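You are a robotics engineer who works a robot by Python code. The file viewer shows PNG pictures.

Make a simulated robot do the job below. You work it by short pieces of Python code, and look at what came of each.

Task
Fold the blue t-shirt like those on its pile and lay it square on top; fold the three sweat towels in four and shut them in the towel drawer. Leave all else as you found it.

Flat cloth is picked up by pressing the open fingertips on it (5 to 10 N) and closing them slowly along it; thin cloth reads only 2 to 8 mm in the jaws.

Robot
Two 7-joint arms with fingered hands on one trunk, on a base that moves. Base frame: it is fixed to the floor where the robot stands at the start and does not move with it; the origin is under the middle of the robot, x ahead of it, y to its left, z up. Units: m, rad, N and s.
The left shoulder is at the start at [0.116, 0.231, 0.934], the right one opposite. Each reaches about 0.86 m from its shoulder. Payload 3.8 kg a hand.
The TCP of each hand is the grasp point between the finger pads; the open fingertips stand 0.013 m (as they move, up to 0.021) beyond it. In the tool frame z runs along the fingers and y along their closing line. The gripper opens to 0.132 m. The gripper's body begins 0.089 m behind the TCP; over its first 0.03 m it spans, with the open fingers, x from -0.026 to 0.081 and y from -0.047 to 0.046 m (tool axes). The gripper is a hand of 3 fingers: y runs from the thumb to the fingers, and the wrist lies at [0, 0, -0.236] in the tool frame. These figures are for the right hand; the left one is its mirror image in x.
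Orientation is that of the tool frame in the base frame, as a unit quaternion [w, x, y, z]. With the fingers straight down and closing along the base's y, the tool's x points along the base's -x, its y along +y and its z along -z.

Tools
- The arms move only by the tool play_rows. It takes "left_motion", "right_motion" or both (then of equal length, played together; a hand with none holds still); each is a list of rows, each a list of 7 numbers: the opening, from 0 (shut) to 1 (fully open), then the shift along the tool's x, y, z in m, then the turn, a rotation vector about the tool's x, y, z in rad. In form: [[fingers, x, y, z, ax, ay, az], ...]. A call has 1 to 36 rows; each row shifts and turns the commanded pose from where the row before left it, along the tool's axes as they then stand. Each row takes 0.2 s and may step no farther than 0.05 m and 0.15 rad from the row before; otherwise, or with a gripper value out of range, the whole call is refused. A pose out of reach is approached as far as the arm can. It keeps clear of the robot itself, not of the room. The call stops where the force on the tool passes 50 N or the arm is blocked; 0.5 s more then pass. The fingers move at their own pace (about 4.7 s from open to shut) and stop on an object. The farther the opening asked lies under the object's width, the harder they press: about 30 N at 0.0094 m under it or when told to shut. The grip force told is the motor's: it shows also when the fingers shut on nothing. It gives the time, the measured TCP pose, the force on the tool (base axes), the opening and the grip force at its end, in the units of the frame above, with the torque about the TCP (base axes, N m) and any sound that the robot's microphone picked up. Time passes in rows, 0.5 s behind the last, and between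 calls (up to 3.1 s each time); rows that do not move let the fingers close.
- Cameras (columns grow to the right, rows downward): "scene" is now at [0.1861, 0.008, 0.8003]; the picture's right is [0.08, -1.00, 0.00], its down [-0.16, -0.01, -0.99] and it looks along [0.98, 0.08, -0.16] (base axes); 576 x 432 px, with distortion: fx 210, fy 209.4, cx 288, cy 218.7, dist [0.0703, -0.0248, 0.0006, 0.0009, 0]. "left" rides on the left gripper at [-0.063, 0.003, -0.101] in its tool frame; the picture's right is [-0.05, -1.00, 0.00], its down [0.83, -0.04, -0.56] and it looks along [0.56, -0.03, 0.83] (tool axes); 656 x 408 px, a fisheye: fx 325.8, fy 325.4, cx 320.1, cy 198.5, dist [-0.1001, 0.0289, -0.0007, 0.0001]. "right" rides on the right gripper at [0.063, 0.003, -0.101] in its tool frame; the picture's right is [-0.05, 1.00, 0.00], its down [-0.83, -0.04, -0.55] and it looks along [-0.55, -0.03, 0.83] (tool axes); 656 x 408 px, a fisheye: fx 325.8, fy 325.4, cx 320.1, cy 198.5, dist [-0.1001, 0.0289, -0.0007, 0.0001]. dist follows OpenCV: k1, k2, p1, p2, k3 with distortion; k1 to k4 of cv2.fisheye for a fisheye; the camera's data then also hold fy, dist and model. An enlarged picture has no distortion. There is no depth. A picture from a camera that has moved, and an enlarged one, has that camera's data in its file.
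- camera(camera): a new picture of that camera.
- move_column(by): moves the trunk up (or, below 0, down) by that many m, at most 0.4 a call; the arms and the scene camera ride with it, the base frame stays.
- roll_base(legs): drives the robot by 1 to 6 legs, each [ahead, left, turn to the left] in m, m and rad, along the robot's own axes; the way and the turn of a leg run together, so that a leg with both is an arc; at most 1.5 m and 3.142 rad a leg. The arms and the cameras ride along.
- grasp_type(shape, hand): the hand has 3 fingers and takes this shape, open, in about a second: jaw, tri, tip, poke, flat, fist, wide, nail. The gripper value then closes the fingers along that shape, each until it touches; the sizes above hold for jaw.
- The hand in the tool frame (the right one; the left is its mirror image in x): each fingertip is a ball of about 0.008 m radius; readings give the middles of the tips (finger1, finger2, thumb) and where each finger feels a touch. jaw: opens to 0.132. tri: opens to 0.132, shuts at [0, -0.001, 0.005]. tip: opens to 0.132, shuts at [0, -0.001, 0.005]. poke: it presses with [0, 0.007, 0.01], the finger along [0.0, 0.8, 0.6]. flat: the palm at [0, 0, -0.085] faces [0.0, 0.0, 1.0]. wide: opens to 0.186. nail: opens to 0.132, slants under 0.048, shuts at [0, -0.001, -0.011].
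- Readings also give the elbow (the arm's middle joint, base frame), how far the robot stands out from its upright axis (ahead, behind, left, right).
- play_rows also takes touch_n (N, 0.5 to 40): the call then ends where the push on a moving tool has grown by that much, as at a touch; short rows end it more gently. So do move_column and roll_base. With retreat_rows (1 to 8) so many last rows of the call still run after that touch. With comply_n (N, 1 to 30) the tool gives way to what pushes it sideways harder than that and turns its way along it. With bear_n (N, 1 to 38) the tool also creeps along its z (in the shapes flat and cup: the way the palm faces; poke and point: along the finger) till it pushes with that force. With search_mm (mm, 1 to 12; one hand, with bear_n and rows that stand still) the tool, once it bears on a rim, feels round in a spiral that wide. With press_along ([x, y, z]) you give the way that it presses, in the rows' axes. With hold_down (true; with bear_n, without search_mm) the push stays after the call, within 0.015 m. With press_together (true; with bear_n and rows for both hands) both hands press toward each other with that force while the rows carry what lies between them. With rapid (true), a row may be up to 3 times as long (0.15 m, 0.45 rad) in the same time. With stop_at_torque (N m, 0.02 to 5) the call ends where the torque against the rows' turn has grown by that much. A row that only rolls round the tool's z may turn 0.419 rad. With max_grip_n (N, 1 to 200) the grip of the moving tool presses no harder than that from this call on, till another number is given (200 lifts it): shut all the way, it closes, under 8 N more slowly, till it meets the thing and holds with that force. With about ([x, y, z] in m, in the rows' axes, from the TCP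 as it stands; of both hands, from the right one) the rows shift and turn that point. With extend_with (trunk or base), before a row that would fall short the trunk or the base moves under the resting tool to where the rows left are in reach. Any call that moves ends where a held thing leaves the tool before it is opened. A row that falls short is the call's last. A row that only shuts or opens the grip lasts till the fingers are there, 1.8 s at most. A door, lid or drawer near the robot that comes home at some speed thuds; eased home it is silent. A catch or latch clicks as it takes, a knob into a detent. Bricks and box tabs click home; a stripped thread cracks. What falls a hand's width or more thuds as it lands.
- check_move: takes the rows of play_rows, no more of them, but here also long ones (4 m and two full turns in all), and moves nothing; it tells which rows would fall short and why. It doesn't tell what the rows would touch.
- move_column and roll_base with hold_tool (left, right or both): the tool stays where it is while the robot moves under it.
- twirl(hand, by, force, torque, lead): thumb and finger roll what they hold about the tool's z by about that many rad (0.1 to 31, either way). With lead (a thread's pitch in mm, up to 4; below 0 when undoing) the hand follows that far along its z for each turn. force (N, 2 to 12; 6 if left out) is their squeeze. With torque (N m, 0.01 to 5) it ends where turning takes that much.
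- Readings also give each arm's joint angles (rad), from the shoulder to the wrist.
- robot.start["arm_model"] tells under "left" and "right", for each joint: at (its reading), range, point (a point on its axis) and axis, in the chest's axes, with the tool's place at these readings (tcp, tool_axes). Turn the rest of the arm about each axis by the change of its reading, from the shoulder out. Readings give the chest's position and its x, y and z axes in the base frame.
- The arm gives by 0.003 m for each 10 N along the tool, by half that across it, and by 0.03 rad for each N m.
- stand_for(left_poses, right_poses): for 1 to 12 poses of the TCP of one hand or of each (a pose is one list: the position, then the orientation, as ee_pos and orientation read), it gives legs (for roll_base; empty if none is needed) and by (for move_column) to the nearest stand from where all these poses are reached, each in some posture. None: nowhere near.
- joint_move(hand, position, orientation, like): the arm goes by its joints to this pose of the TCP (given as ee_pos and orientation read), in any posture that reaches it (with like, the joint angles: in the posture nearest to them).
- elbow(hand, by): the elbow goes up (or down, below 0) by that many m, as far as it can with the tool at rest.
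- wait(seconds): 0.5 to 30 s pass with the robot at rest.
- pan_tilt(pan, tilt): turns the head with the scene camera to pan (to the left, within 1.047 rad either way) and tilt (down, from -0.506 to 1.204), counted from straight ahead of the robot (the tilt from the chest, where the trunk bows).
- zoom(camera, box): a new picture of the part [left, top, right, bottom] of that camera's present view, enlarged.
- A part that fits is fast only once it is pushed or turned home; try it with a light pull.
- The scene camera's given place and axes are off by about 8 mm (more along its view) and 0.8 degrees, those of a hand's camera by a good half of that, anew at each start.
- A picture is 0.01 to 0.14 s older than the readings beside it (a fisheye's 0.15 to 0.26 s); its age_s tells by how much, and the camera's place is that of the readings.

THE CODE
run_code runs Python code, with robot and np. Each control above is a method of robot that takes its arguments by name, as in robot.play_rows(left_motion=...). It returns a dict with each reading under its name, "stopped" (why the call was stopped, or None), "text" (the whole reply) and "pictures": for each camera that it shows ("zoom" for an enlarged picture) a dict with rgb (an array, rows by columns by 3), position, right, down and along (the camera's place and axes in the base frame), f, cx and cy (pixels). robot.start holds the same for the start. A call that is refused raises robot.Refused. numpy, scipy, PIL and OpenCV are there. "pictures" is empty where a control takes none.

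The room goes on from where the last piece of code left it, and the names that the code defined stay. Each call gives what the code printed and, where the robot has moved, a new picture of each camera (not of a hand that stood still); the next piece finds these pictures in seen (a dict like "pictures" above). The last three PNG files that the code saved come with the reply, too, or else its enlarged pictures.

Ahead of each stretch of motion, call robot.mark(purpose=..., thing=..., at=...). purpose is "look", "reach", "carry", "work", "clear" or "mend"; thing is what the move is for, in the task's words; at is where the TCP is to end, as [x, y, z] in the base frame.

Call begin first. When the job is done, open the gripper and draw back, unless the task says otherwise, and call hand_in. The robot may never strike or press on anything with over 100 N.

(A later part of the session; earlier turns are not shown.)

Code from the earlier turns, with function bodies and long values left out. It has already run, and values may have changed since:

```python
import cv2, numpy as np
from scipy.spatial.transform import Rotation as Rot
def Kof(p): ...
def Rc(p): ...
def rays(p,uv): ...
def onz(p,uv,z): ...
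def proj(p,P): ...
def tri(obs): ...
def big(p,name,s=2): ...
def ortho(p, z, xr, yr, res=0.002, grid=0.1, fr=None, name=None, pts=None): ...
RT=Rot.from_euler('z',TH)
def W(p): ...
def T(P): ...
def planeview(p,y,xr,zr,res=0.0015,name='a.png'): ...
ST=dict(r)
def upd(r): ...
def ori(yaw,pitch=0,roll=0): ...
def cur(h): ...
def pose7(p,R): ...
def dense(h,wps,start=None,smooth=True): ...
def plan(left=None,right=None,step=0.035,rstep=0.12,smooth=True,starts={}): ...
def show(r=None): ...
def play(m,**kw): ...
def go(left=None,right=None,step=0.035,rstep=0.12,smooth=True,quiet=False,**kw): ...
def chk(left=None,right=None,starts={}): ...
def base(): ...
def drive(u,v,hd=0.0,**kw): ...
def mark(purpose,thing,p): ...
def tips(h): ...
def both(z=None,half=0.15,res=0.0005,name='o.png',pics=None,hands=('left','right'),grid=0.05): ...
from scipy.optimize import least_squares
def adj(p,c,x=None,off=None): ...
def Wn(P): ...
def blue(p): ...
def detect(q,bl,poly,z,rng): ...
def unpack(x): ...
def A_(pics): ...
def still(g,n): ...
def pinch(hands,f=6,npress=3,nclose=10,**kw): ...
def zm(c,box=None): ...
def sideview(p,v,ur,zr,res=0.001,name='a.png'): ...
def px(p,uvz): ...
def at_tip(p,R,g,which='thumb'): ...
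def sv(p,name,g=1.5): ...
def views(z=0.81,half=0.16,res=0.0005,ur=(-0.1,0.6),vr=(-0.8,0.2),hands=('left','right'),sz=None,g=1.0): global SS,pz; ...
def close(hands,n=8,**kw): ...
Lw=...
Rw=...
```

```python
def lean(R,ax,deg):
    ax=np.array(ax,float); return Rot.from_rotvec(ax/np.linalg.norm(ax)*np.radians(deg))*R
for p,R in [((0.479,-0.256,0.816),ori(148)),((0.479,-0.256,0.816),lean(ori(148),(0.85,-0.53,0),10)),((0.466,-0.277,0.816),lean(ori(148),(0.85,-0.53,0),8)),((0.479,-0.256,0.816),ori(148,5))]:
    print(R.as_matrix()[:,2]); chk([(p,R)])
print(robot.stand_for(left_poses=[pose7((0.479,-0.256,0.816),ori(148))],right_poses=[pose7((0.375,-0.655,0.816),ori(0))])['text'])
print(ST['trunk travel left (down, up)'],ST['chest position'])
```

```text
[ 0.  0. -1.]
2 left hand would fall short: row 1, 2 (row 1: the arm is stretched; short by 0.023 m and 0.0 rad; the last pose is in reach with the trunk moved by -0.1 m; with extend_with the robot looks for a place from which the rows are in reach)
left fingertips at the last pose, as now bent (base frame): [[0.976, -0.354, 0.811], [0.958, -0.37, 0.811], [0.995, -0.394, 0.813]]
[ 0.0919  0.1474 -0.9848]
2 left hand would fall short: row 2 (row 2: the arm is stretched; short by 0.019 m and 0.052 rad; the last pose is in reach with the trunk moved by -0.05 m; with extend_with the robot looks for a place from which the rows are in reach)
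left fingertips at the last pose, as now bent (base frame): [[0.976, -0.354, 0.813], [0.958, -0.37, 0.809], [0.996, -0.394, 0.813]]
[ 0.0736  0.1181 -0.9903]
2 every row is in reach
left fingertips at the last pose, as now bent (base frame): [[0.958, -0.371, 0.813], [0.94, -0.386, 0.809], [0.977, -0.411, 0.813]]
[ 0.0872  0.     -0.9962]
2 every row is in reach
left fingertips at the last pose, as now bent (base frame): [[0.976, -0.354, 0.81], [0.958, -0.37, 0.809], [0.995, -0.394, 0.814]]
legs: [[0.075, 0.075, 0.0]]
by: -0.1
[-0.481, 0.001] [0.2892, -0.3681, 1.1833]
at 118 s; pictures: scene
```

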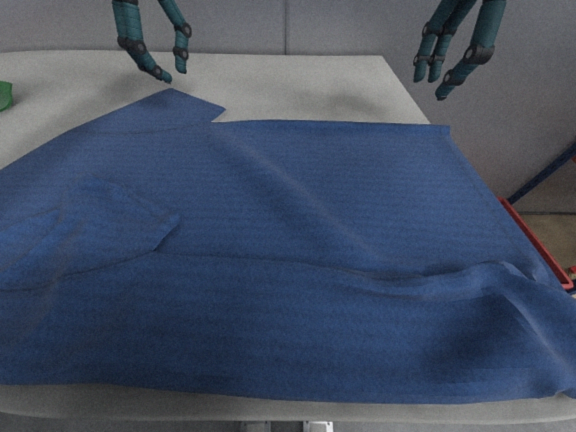

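```python
mark('reach','blue t-shirt',(0.48,-0.255,0.817))
r=drive(-0.168,-0.43,-0.14,hold_tool='both')
chk([((0.480,-0.255,0.812),ori(148))],[((0.372,-0.657,0.812),ori(-2))])
```

```text
left p [ 0.469 -0.23   0.863] y [-0.85  0.52  0.  ] z [-0. -0. -1.] F [ 0.3 -0.2  0.1] w 0.0285 gf 0.1 q [ 1.54  0.27 -1.08  0.04 -1.77  1.42 -0.48]
right p [ 0.38  -0.655  0.875] y [ 1. -0. -0.] z [-0.  0. -1.] F [ 0.2 -0.  -0.2] w 0.0394 gf 0.1 q [ 1.37  0.82 -1.24  1.26  1.48 -1.44  0.7 ]
base [-0.17  -0.435] -0.014 t 118.6 stopped None
  > stops so far: 1
  > cut short: leg 1
2 left hand would fall short: row 1, 2 (row 1: the arm is stretched; short by 0.019 m and 0.0 rad; the last pose is in reach with the trunk moved by -0.1 m; with extend_with the robot looks for a place from which the rows are in reach)
left fingertips at the last pose, as now bent (base frame): [[0.976, -0.353, 0.807], [0.958, -0.369, 0.807], [0.997, -0.396, 0.808]]
right fingertips at the last pose, as now bent (base frame): [[0.796, -0.731, 0.807], [0.789, -0.754, 0.807], [0.739, -0.725, 0.808]]
at 119 s; pictures: scene
```

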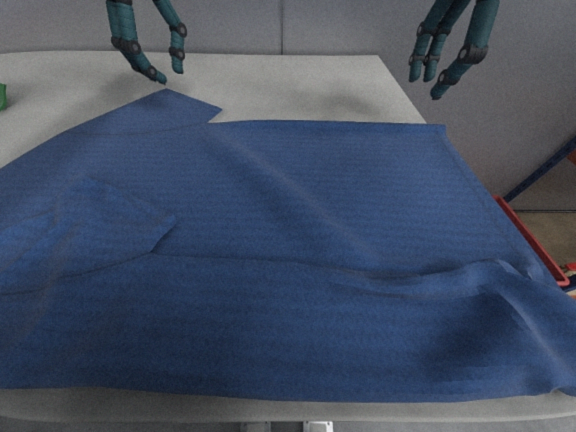

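```python
r=drive(-0.167,-0.42,-0.14)
Lw=[((0.480,-0.255,0.84),ori(148),0.22)];Rw=[((0.372,-0.657,0.855),ori(-2),0.26)]
chk(Lw+[((0.480,-0.255,0.812),)],Rw+[((0.372,-0.657,0.812),)])
```

```text
left p [ 0.493 -0.296  0.863] y [-0.78  0.62  0.  ] z [ 0.  0. -1.] F [-0.1 -0.3  0.2] w 0.0285 gf 0.1 q [ 1.54  0.27 -1.08  0.04 -1.77  1.42 -0.48]
right p [ 0.352 -0.707  0.875] y [ 0.99 -0.13 -0.  ] z [-0.  0. -1.] F [-0.  -0.3  0.4] w 0.0394 gf 0.1 q [ 1.37  0.82 -1.24  1.26  1.48 -1.44  0.7 ]
base [-0.168 -0.423] -0.136 t 119.7 stopped None
  > stops so far: 1
3 left hand would fall short: row 1 (row 1: joint 4 at its end (1 is at the shoulder); short by 0.032 m and 0.052 rad; another posture of the arm reaches the last pose; with extend_with the robot looks for a place from which the rows are in reach)
left fingertips at the last pose, as now bent (base frame): [[0.976, -0.353, 0.807], [0.958, -0.369, 0.807], [0.998, -0.395, 0.808]]
right fingertips at the last pose, as now bent (base frame): [[0.797, -0.731, 0.807], [0.789, -0.754, 0.807], [0.739, -0.725, 0.808]]
at 120 s; pictures: scene, right, left
```

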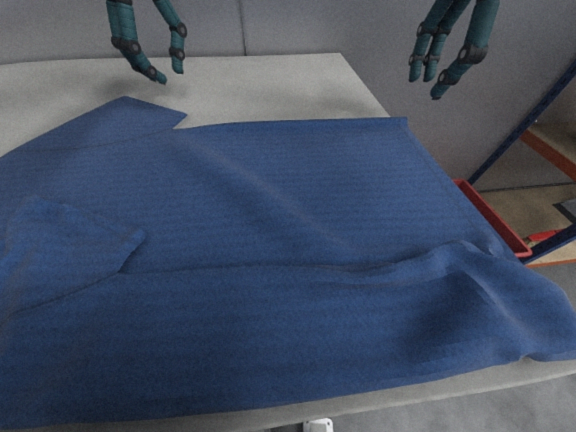

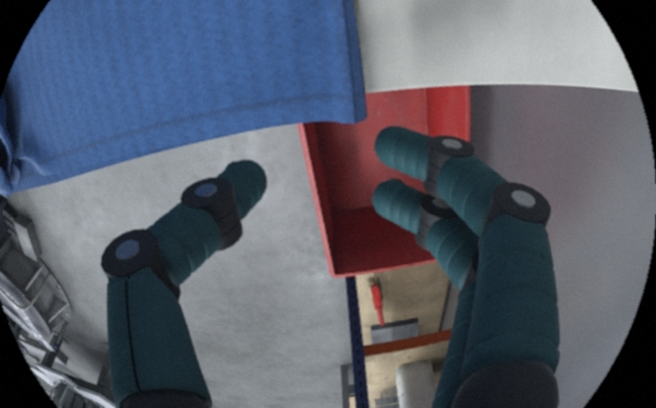

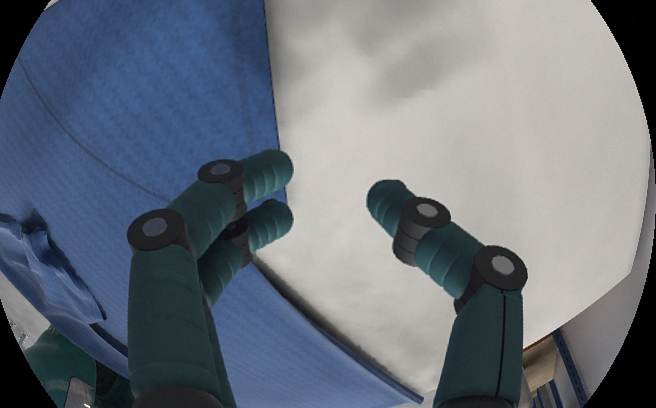

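```python
for Lw in [[((0.480,-0.255,0.84),ori(148),0.22)],[((0.475,-0.28,0.86),ori(146),0.22),((0.480,-0.255,0.84),ori(148))],[((0.455,-0.275,0.86),ori(146),0.22),((0.480,-0.255,0.84),ori(148))]]:
    m=plan(Lw+[((0.480,-0.255,0.812),)],None,0.012); print(len(m['left_motion']),robot.check_move(**m)['text'].split('\n')[0])
```

```text
7 left hand would fall short: row 1, 2 (row 1: joint 4 at its end (1 is at the shoulder); short by 0.009 m and 0.017 rad; another posture of the arm reaches the last pose; with extend_with the robot looks for a place from which the rows are in reach)
8 left hand would fall short: row 1, 2, 5, 7 (row 1: joint 4 at its end (1 is at the shoulder); short by 0.012 m and 0.035 rad; another posture of the arm reaches the last pose; with extend_with the robot looks for a place from which the rows are in reach)
10 left hand would fall short: row 1, 2, 3, 6, 7, 9 (row 1: joint 4 at its end (1 is at the shoulder); short by 0.016 m and 0.017 rad; another posture of the arm reaches the last pose; with extend_with the robot looks for a place from which the rows are in reach)
at 120 s; pictures: scene
```

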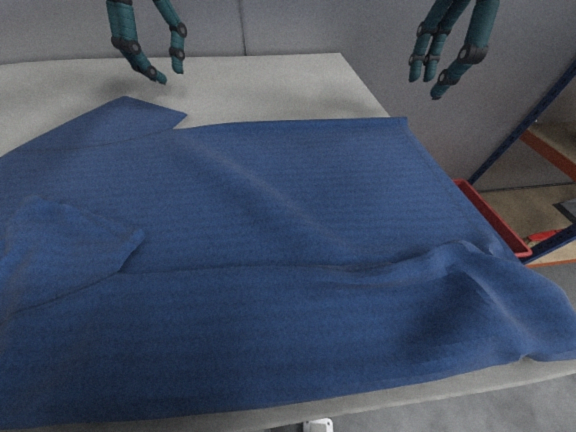

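```python
AM=robot.start['arm_model']
def fk(h,q,full=False):
    m=AM[h]; R=np.eye(3); t=np.zeros(3); pts=[]
    for a,p,q0,qi in zip(m['axis'],m['point'],m['at'],q):
        a=np.array(a);p=np.array(p); pts.append(R@p+t); Ri=Rot.from_rotvec(a/np.linalg.norm(a)*(qi-q0)).as_matrix()
        t=t+R@(p-Ri@p); R=R@Ri
    C=np.array(ST['chest axes']).T; c=np.array(ST['chest position'])
    P=T(c+C@(R@np.array(m['tcp'])+t)); Rt=RT.inv()*Rot.from_matrix(C@R@np.array(m['tool_axes']).T)
    return (P,Rt,np.array([T(c+C@x) for x in pts])) if full else (P,Rt)
def ik(h,p,R,q0,w=0.002):
    lo,hi=np.array(AM[h]['range']).T; q0=np.clip(q0,lo+1e-3,hi-1e-3)
    f=lambda q:(lambda P,Rt:np.r_[P-p,0.2*(R.inv()*Rt).as_rotvec(),w*(q-q0)])(*fk(h,q))
    s=least_squares(f,q0,bounds=(lo,hi)); return s.x,np.linalg.norm(s.fun[:3]),np.linalg.norm(s.fun[3:6])/0.2
q=np.array(ST['left_joint angles']); print(fk('left',q)[0],cur('left')[0])
for q4 in(0.04,0.15,0.3,0.45,0.6,0.8):
    q2=q.copy();q2[3]=q4; pts=fk('left',q2,True)[2]; print(q4,np.linalg.norm(pts[5]-pts[1]))
print(ik('left',np.array((0.48,-0.255,0.85)),ori(148),np.array([1.4,0.55,-1.2,0.6,-1.7,1.4,0])))
print(ik('left',np.array((0.48,-0.255,0.812)),ori(148),np.array([1.4,0.55,-1.2,0.6,-1.7,1.4,0])))
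```

```text
[ 0.4929 -0.2959  0.8629] [ 0.4928 -0.2965  0.8634]
0.04 0.6211573972860011
0.15 0.6227888676001405
0.3 0.6219832310436917
0.45 0.6176864062970221
0.6 0.6099227056782317
0.8 0.5942568437992287
(array([ 1.3911,  0.6081, -1.1924,  0.6732, -1.6847,  1.4213, -0.0945]), np.float64(2.958399144514429e-06), np.float64(1.7827963540081555e-05))
(array([ 1.3566,  0.5354, -1.1996,  0.551 , -1.6934,  1.3571, -0.155 ]), np.float64(9.61881424686486e-06), np.float64(5.466519631092505e-05))
at 120 s; pictures: none, as the robot has not moved
```

```python
def jm(h,p,R,like=None):
    P=pose7(p,R); kw={} if like is None else {'like':[float(a) for a in like]}
    r=upd(robot.joint_move(hand=h,position=P[:3],orientation=P[3:],**kw)); show(r); return r
jm('left',(0.48,-0.255,0.858),ori(148),[1.39,0.61,-1.19,0.67,-1.68,1.42,-0.09])
r=go([((0.481,-0.255,0.84),ori(148),0.22)],[((0.372,-0.657,0.85),ori(-2),0.26)])
views(z=0.806,g=1.3,half=0.1,res=0.0003)
```

```text
left p [ 0.48  -0.255  0.858] y [-0.85  0.53  0.  ] z [-0.  0. -1.] F [ 0.2 -0.2  0.2] w 0.0285 gf 0.0 q [ 1.4   0.62 -1.19  0.7  -1.69  1.44 -0.08]
right p [ 0.352 -0.707  0.875] y [ 0.99 -0.13 -0.  ] z [-0.  0. -1.] F [ 0.1  0.2 -0.1] w 0.0394 gf 0.1 q [ 1.37  0.82 -1.24  1.26  1.48 -1.44  0.7 ]
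base [-0.168 -0.423] -0.136 t 121.5 stopped None
  > stops so far: 1
left p [ 0.481 -0.255  0.84 ] y [-0.85  0.53 -0.  ] z [-0.   -0.01 -1.  ] F [ 0.1 -0.2  0.1] w 0.0285 gf 0.0 q [ 1.38  0.59 -1.19  0.64 -1.68  1.4  -0.12]
right p [ 0.372 -0.657  0.85 ] y [ 1.   -0.03  0.  ] z [ 0.  0. -1.] F [-0.  -0.2  0.2] w 0.0335 gf 0.0 q [ 1.38  0.65 -1.25  1.11  1.44 -1.42  0.62]
base [-0.168 -0.423] -0.136 t 122.4 stopped None
  > left joints allow a turn about the tool's z of: [2.793, -3.142]
  > right joints allow a turn about the tool's z of: [2.443, -3.491]
  > stops so far: 1
at 122 s; pictures: scene, right, left, o1.png, o.png
```

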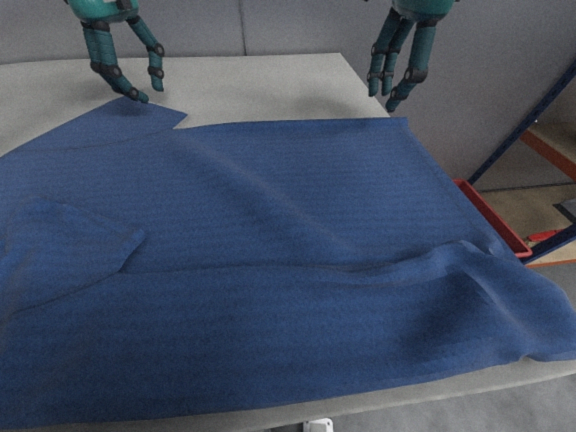

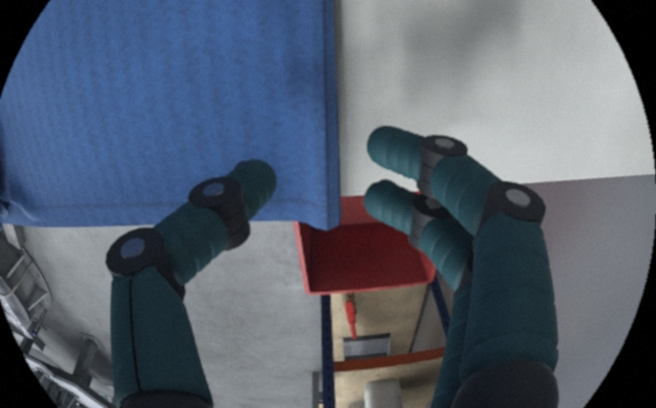

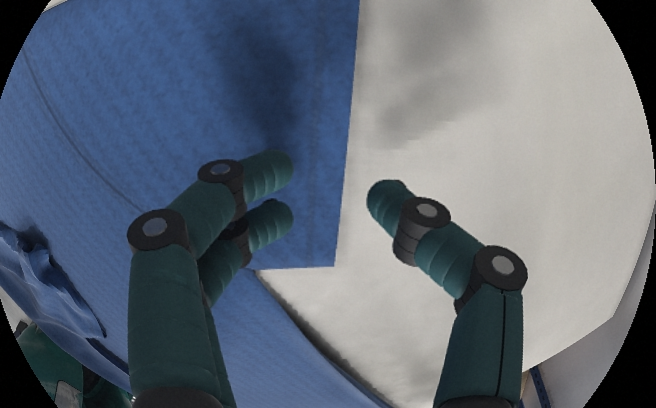

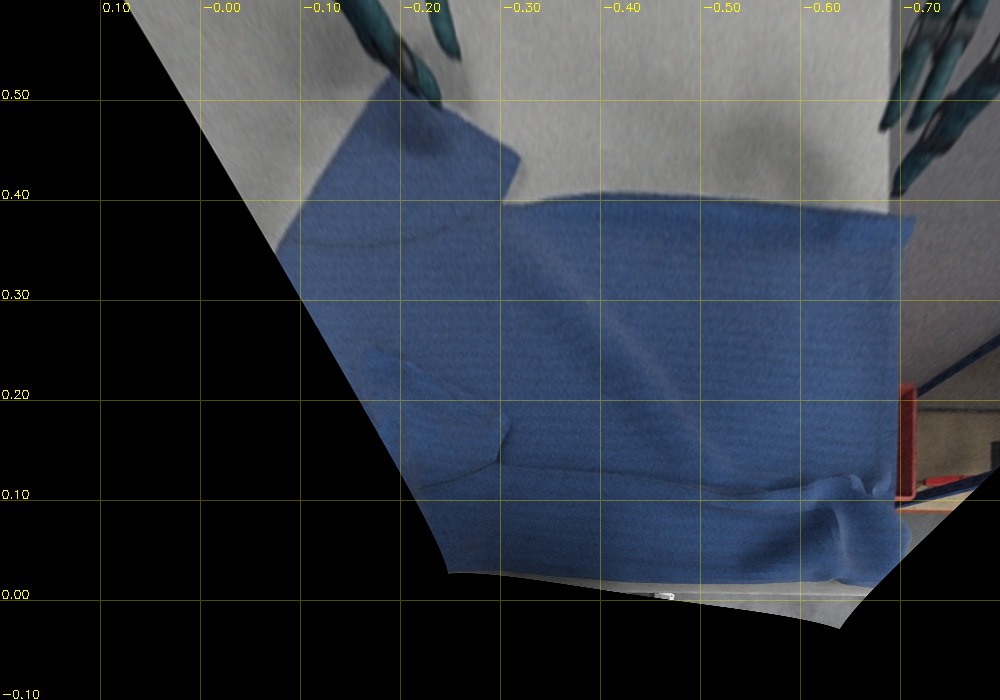

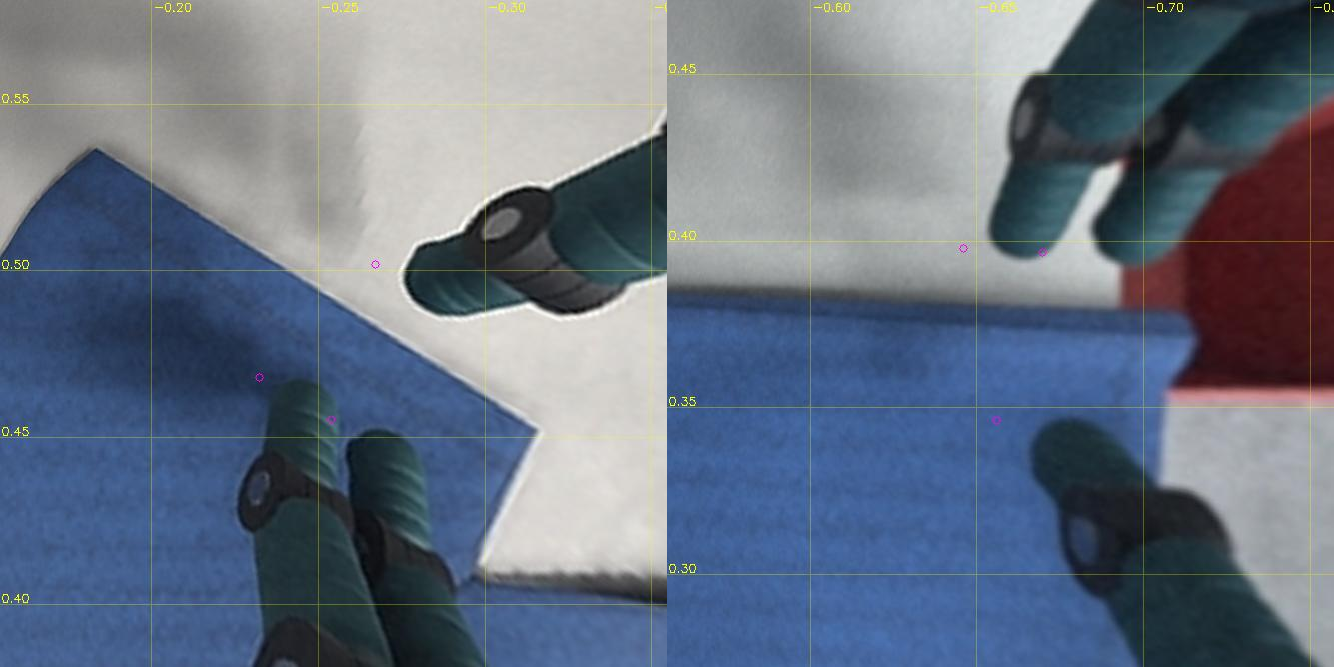

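```python
r=go([((0.478,-0.253,0.820),)],[((0.372,-0.657,0.818),)],step=0.012,quiet=True)
r=pinch(['left','right'],f=6,npress=5,nclose=8,max_grip_n=14)
```

```text
left p [ 0.478 -0.253  0.816] y [-0.85  0.53 -0.  ] z [ 0.   -0.01 -1.  ] F [-0.1  0.2  7.1] w 0.0047 gf 13.6 q [ 1.35  0.56 -1.2   0.6  -1.69  1.36 -0.13]
right p [ 0.371 -0.656  0.81 ] y [ 1.   -0.03  0.  ] z [ 0.  0. -1.] F [-0.2 -0.3  5.9] w 0.0051 gf 13.9 q [ 1.32  0.61 -1.26  1.05  1.4  -1.36  0.6 ]
base [-0.168 -0.423] -0.136 t 130.3 stopped None
  > left_mean force: [-0.09, 0.21, 5.58]
  > right_mean force: [-0.25, -0.04, 5.28]
  > left joints allow a turn about the tool's z of: [2.793, -3.142]
  > right joints allow a turn about the tool's z of: [2.443, -3.491]
  > stops so far: 1
at 130 s; pictures: scene, right, left
```

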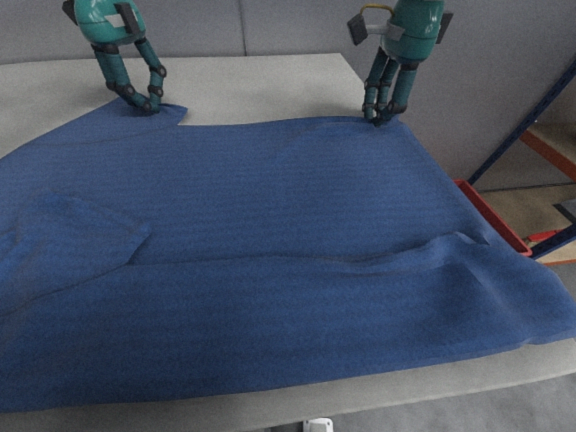

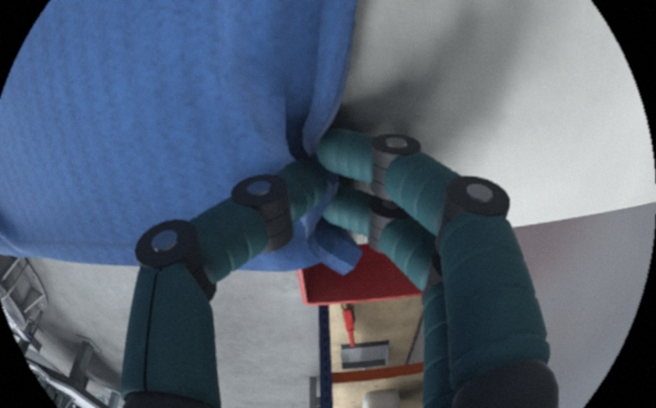

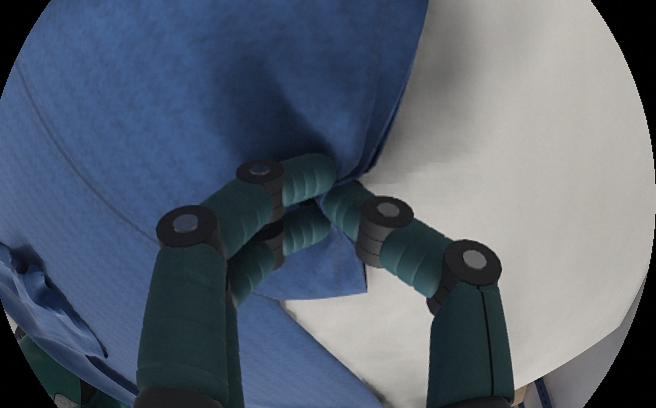

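```python
views(z=0.81,g=1.3,half=0.5,res=0.0013)
```

```text
at 130 s; pictures: o1.png, o.png
```

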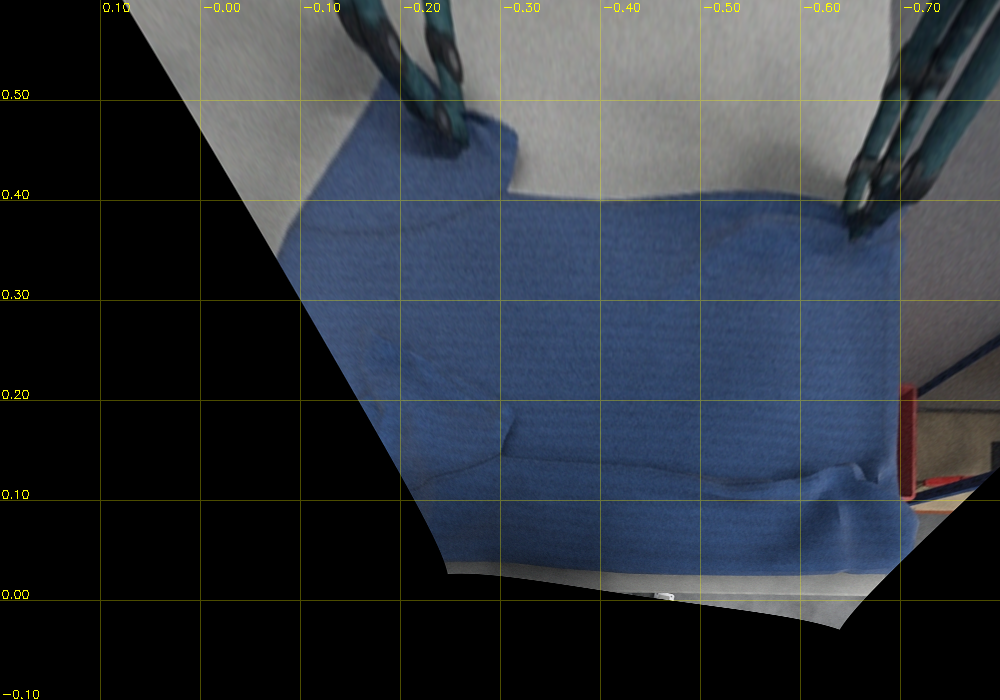

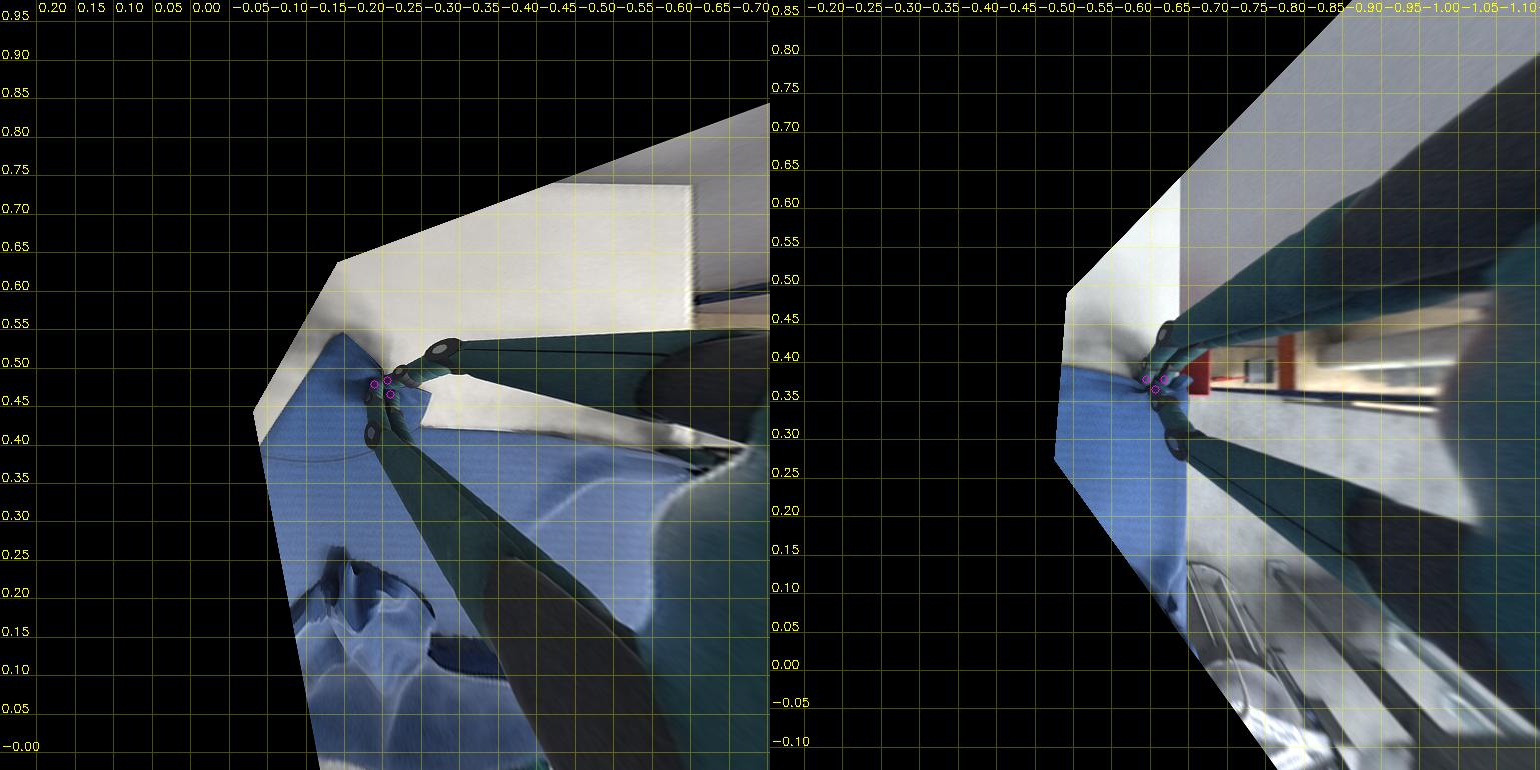

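```python
Lw=[((0.468,-0.253,0.862),ori(152,2)),((0.415,-0.253,0.93),ori(164,5)),((0.312,-0.253,0.965),ori(180,10)),((0.21,-0.253,0.93),ori(197,16)),((0.156,-0.253,0.843),ori(210,22))]
Rw=[((0.365,-0.657,0.835),ori(-2,3)),((0.343,-0.657,0.862),ori(-1,10)),((0.301,-0.657,0.874),ori(0,20)),((0.262,-0.657,0.86),ori(0,30)),((0.243,-0.657,0.838),ori(0,38))]
m=plan(Lw,Rw,0.025,0.1); print(len(m['left_motion']),robot.check_move(**m)['text'])
```

```text
19 left hand would fall short: row 17, 18, 19 (row 17: joint 4 at its end (1 is at the shoulder); short by 0.018 m and 0.035 rad; the last pose is in reach with the trunk moved by -0.35 m; with extend_with the robot looks for a place from which the rows are in reach)
left fingertips at the last pose, as now bent (base frame): [[0.664, -0.276, 0.833], [0.668, -0.3, 0.838], [0.677, -0.285, 0.84]]
right fingertips at the last pose, as now bent (base frame): [[0.654, -0.689, 0.836], [0.647, -0.712, 0.836], [0.639, -0.697, 0.831]]
at 130 s; pictures: scene
```

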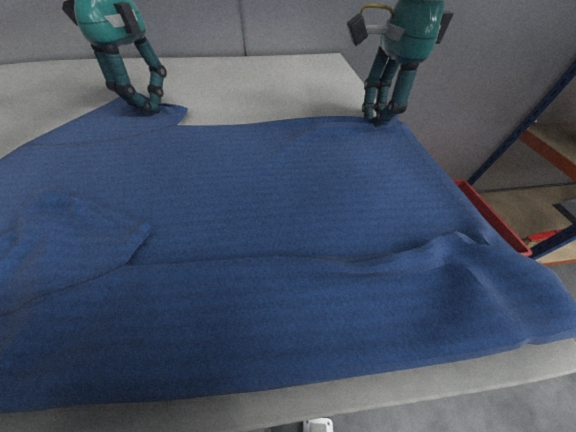

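```python
Lw=[((0.468,-0.253,0.862),ori(152,2)),((0.415,-0.253,0.93),ori(164,4)),((0.312,-0.253,0.965),ori(180,5)),((0.21,-0.253,0.93),ori(197,4)),((0.156,-0.253,0.843),ori(210,5))]
m=plan(Lw,Rw,0.025,0.1); t=robot.check_move(**m)['text']; print(t)
if 'every row' in t:
    mark('work','blue t-shirt',(0.156,-0.253,0.843))
    r=play(m); show(r)
    views(z=0.815,g=1.4,half=0.25,res=0.0007)
```

```text
every row is in reach
left fingertips at the last pose, as now bent (base frame): [[0.662, -0.276, 0.836], [0.667, -0.299, 0.837], [0.677, -0.285, 0.839]]
right fingertips at the last pose, as now bent (base frame): [[0.654, -0.689, 0.836], [0.647, -0.712, 0.836], [0.639, -0.697, 0.831]]
left p [ 0.156 -0.253  0.841] y [-0.86 -0.5  -0.07] z [ 0.08  0.   -1.  ] F [ 0.5 -0.4  0.1] w 0.0043 gf 14.0 q [ 1.    1.18 -1.22  2.39 -2.04  1.44  2.1 ]
right p [ 0.243 -0.657  0.836] y [ 0.79 -0.    0.61] z [ 0.61 -0.01 -0.79] F [0.1 0.2 0. ] w 0.0 gf 14.1 q [ 0.97  1.08 -1.31  2.24  0.39 -1.24  1.45]
base [-0.168 -0.423] -0.136 t 134.6 stopped None
  > left joints allow a turn about the tool's z of: [5.585, -1.222]
  > right joints allow a turn about the tool's z of: [2.967, -5.585]
  > stops so far: 1
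at 135 s; pictures: scene, right, left, o1.png, o.png
```

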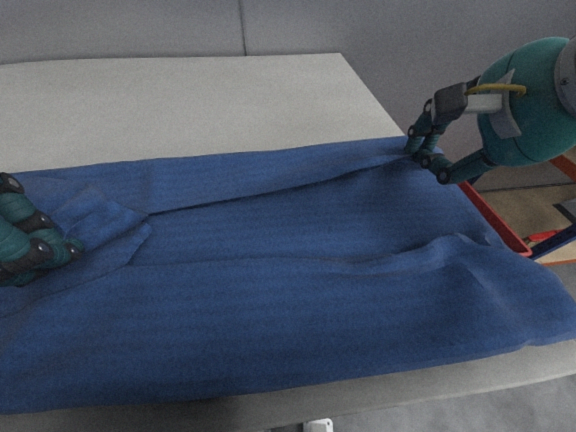

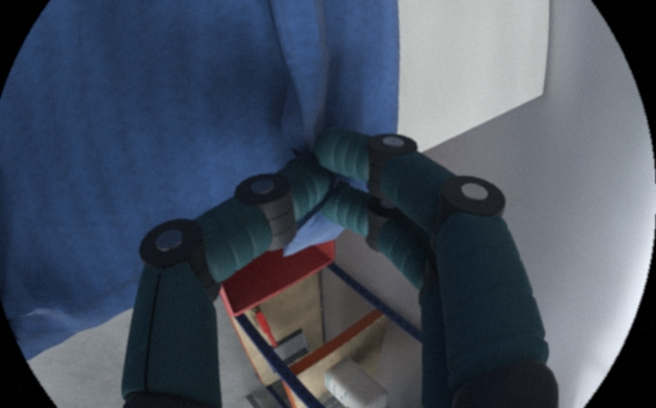

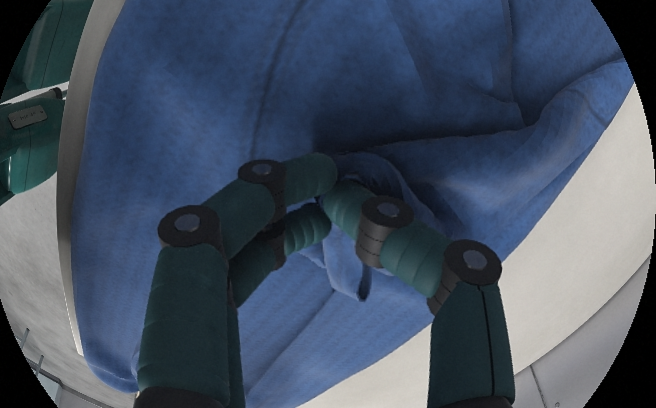

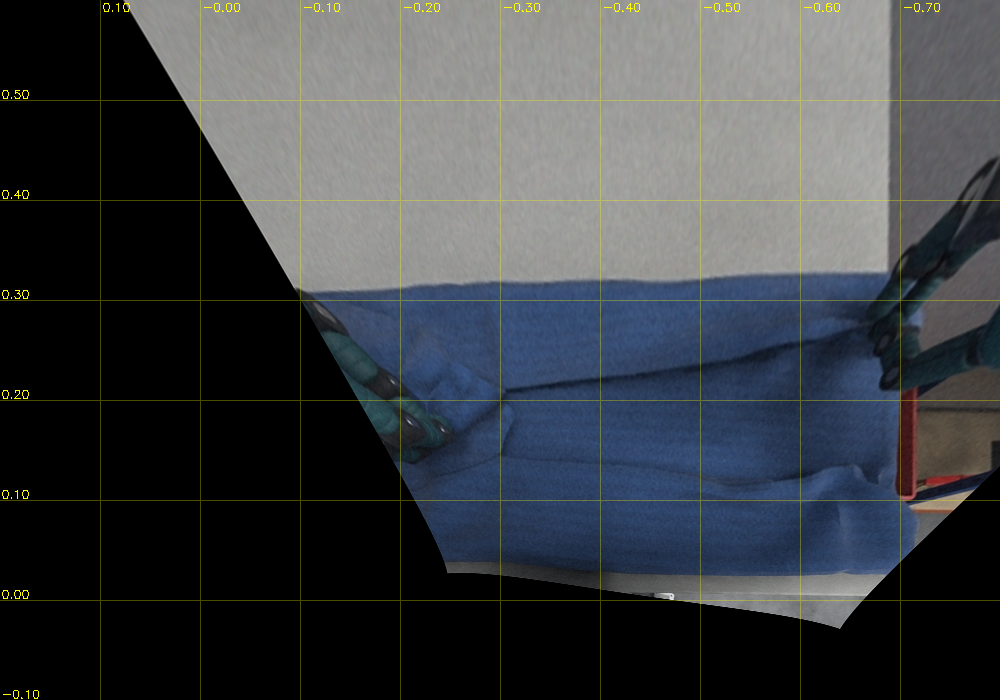

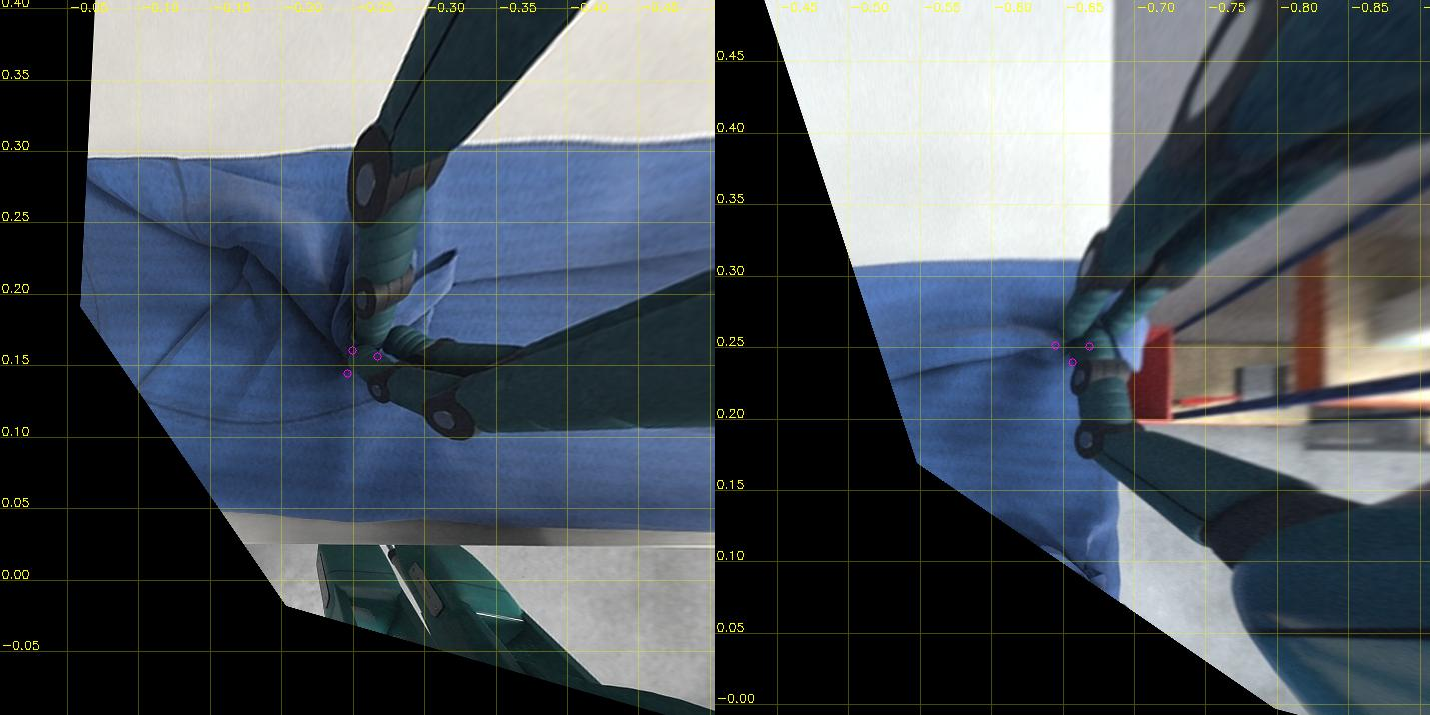

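```python
sv(zm('left',[280,20,640,330]),'a.png',1.9); sv(zm('scene',[0,140,200,330]),'b.png',1.7)
```

```text
at 135 s; pictures: a.png, b.png
```

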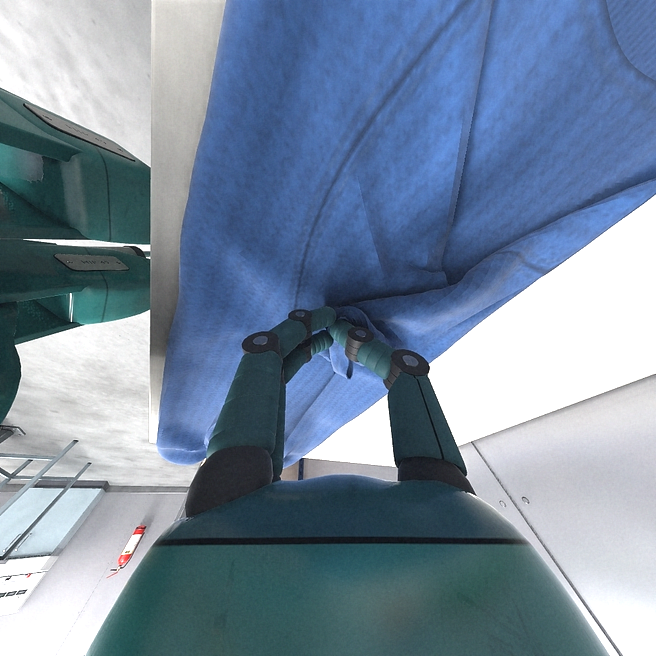

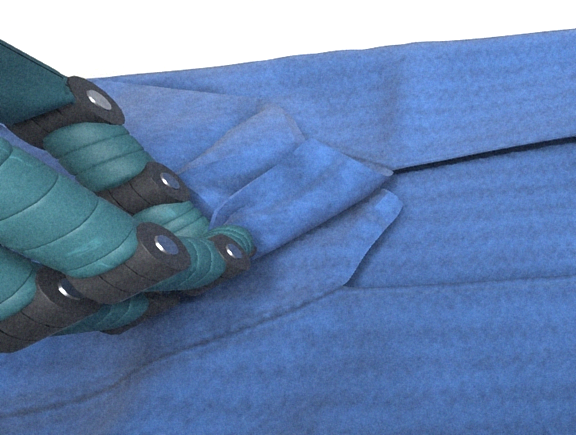

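```python
r=go([((0.160,-0.25,0.840),)],[((0.212,-0.657,0.838),ori(0,36))],step=0.012,quiet=True)
mark('clear','blue t-shirt',(0.15,-0.22,0.89))
r=go([((0.148,-0.252,0.838),None,0.2)],[((0.196,-0.657,0.842),ori(0,34),0.2)],step=0.003,quiet=True)
r=go([((0.145,-0.245,0.89),ori(210,0),0.25)],[((0.175,-0.657,0.89),ori(0,15),0.3)],step=0.015)
views(z=0.815,g=1.4,half=0.25,res=0.0007)
```

```text
left p [ 0.145 -0.245  0.89 ] y [-0.87 -0.5  -0.01] z [ 0.01  0.   -1.  ] F [ 0.3 -0.5 -0.2] w 0.032 gf 0.1 q [ 1.08  1.26 -1.12  2.43 -1.8   1.49  2.06]
right p [ 0.176 -0.656  0.891] y [0.97 0.   0.25] z [ 0.25  0.   -0.97] F [-0.2 -0.1 -0.2] w 0.039 gf 0.0 q [ 1.19  1.18 -1.24  2.32  1.11 -1.37  1.31]
base [-0.168 -0.423] -0.136 t 138.6 stopped None
  > left joints allow a turn about the tool's z of: [5.061, -0.873]
  > right joints allow a turn about the tool's z of: [2.094, -4.538]
  > stops so far: 1
at 139 s; pictures: scene, right, left, o1.png, o.png
```

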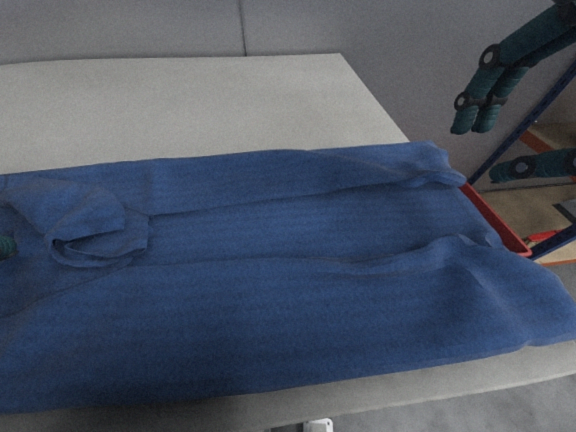

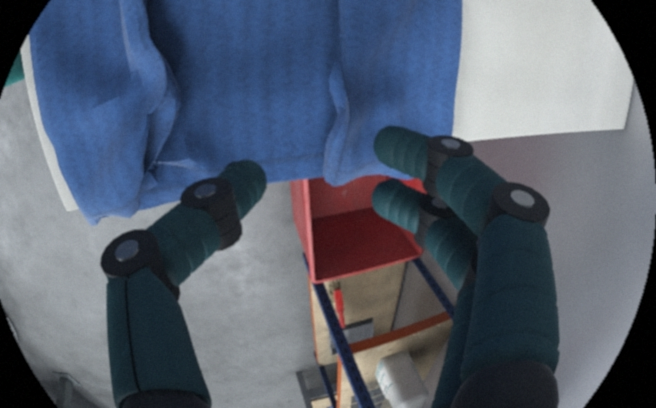

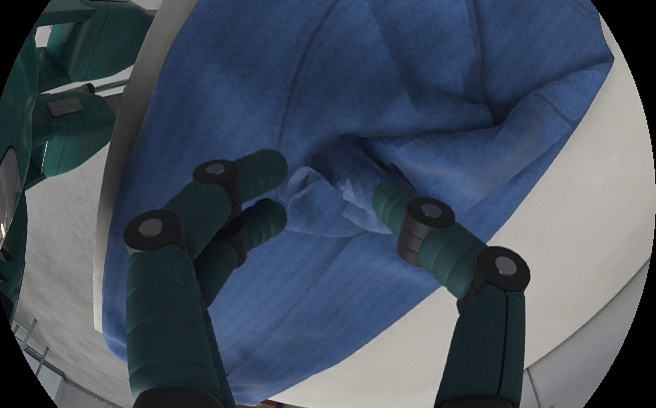

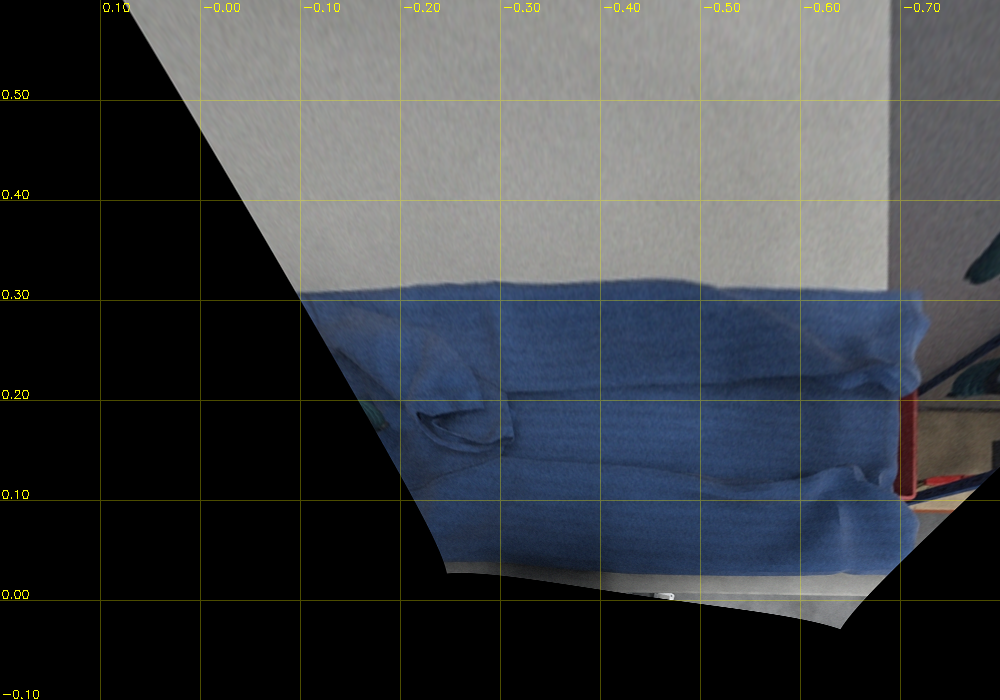

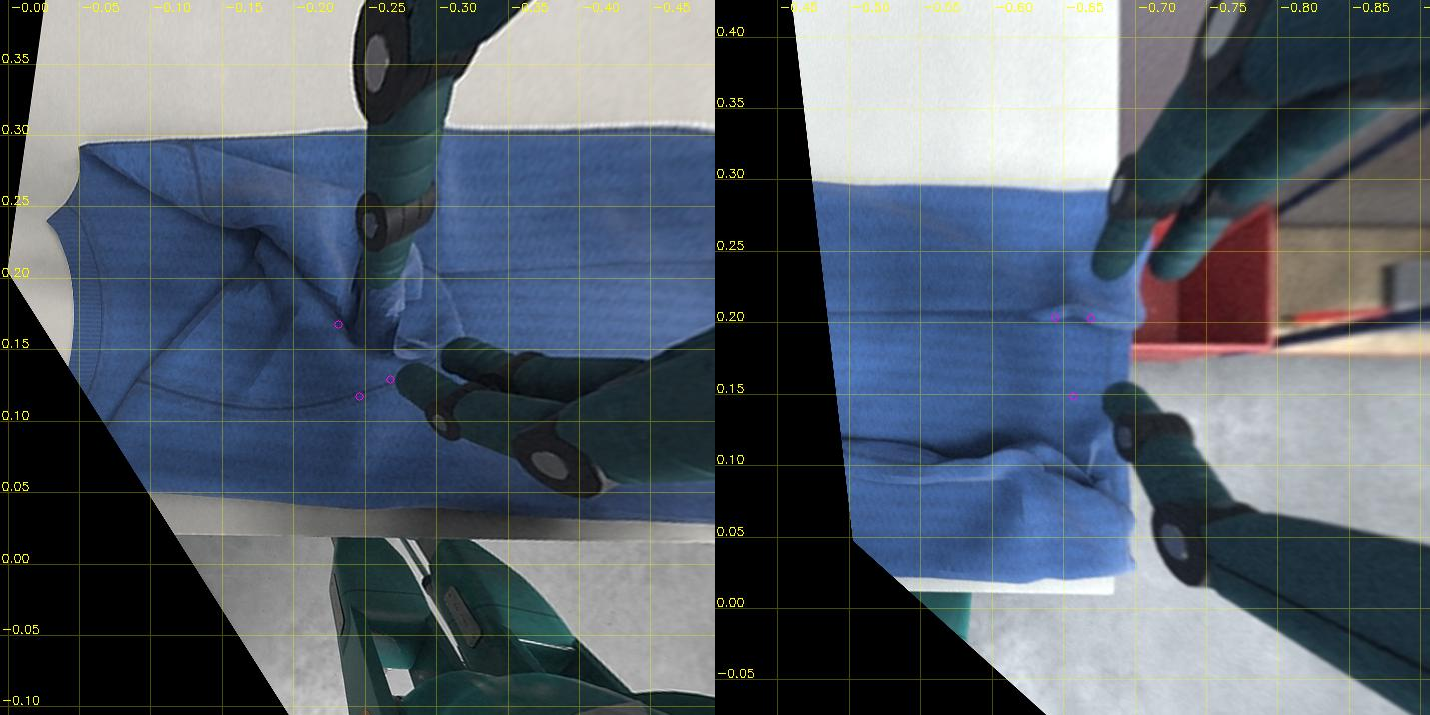

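```python
sa=zm('scene',[0,150,170,290]); la=zm('left',[250,60,520,280]); sv(la,'a.png',2.0); sv(sa,'b.png',1.8)
```

```text
at 139 s; pictures: a.png, b.png
```

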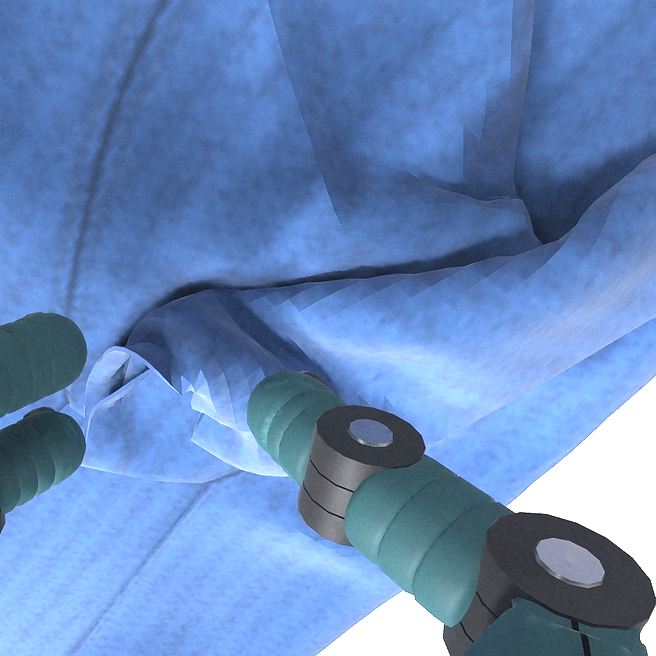

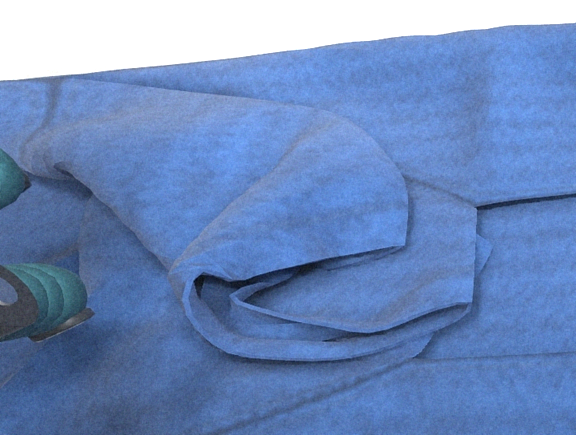

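```python
for a,b in [((407,245),(193,440)),((472,302),(84,466)),((232,294),(127,352)),((192,280),(150,362))]:
    X,e=tri([(sa,a),(la,b)]); print(T(X),e)
for uv in[(407,245),(405,180),(340,115),(180,270),(472,302),(30,165)]:
    print(uv,[np.round(T(onz(sa,[uv],z))[0],3) for z in(0.825,0.84,0.855)])
```

```text
[ 0.1879 -0.2894  0.8134] [array([ 0.2, -1.4]), array([-0.9, -1.2])]
[ 0.1603 -0.3187  0.8149] [array([ 0.6, -2.8]), array([-1.7, -2. ])]
[ 0.1502 -0.2634  0.8373] [array([-8.5, 19.8]), array([12.6, 16.5])]
[ 0.1532 -0.2583  0.8449] [array([-5.4, 13.7]), array([ 8.9, 11.6])]
(407, 245) [array([ 0.178, -0.299,  0.825]), array([ 0.166, -0.31 ,  0.84 ]), array([ 0.154, -0.322,  0.855])]
(405, 180) [array([ 0.208, -0.289,  0.825]), array([ 0.193, -0.302,  0.84 ]), array([ 0.179, -0.315,  0.855])]
(340, 115) [array([ 0.245, -0.255,  0.825]), array([ 0.228, -0.27 ,  0.84 ]), array([ 0.211, -0.286,  0.855])]
(180, 270) [array([ 0.178, -0.229,  0.825]), array([ 0.166, -0.247,  0.84 ]), array([ 0.154, -0.264,  0.855])]
(472, 302) [array([ 0.153, -0.325,  0.825]), array([ 0.143, -0.335,  0.84 ]), array([ 0.133, -0.345,  0.855])]
(30, 165) [array([ 0.233, -0.154,  0.825]), array([ 0.217, -0.177,  0.84 ]), array([ 0.201, -0.201,  0.855])]
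at 139 s; pictures: none, as the robot has not moved
```

```python
mark('mend','blue t-shirt',(0.145,-0.23,0.83))
r=go([((0.195,-0.278,0.87),ori(195),0.05),((0.196,-0.279,0.829),)],None,step=0.012,quiet=True)
r=go([((0.145,-0.228,0.828),ori(195,-5))],None,step=0.012)
sv(zm('scene',[0,150,200,320]),'b.png',1.8); sv(zm('left',[200,60,520,300]),'a.png',2.0)
```

```text
left p [ 0.145 -0.229  0.827] y [-0.96 -0.26  0.08] z [-0.08 -0.   -1.  ] F [ 0.6 -0.7  0.5] w 0.0066 gf 0.0 q [ 0.98  1.24 -1.22  2.3  -1.86  1.38  1.67]
right p [ 0.175 -0.657  0.89 ] y [0.97 0.   0.25] z [ 0.25  0.   -0.97] F [ 0.1  0.2 -0.2] w 0.039 gf 0.1 q [ 1.19  1.18 -1.24  2.33  1.11 -1.37  1.31]
base [-0.168 -0.423] -0.136 t 142.7 stopped None
  > left joints allow a turn about the tool's z of: [4.712, -1.396]
  > stops so far: 1
at 143 s; pictures: scene, left, b.png, a.png
```

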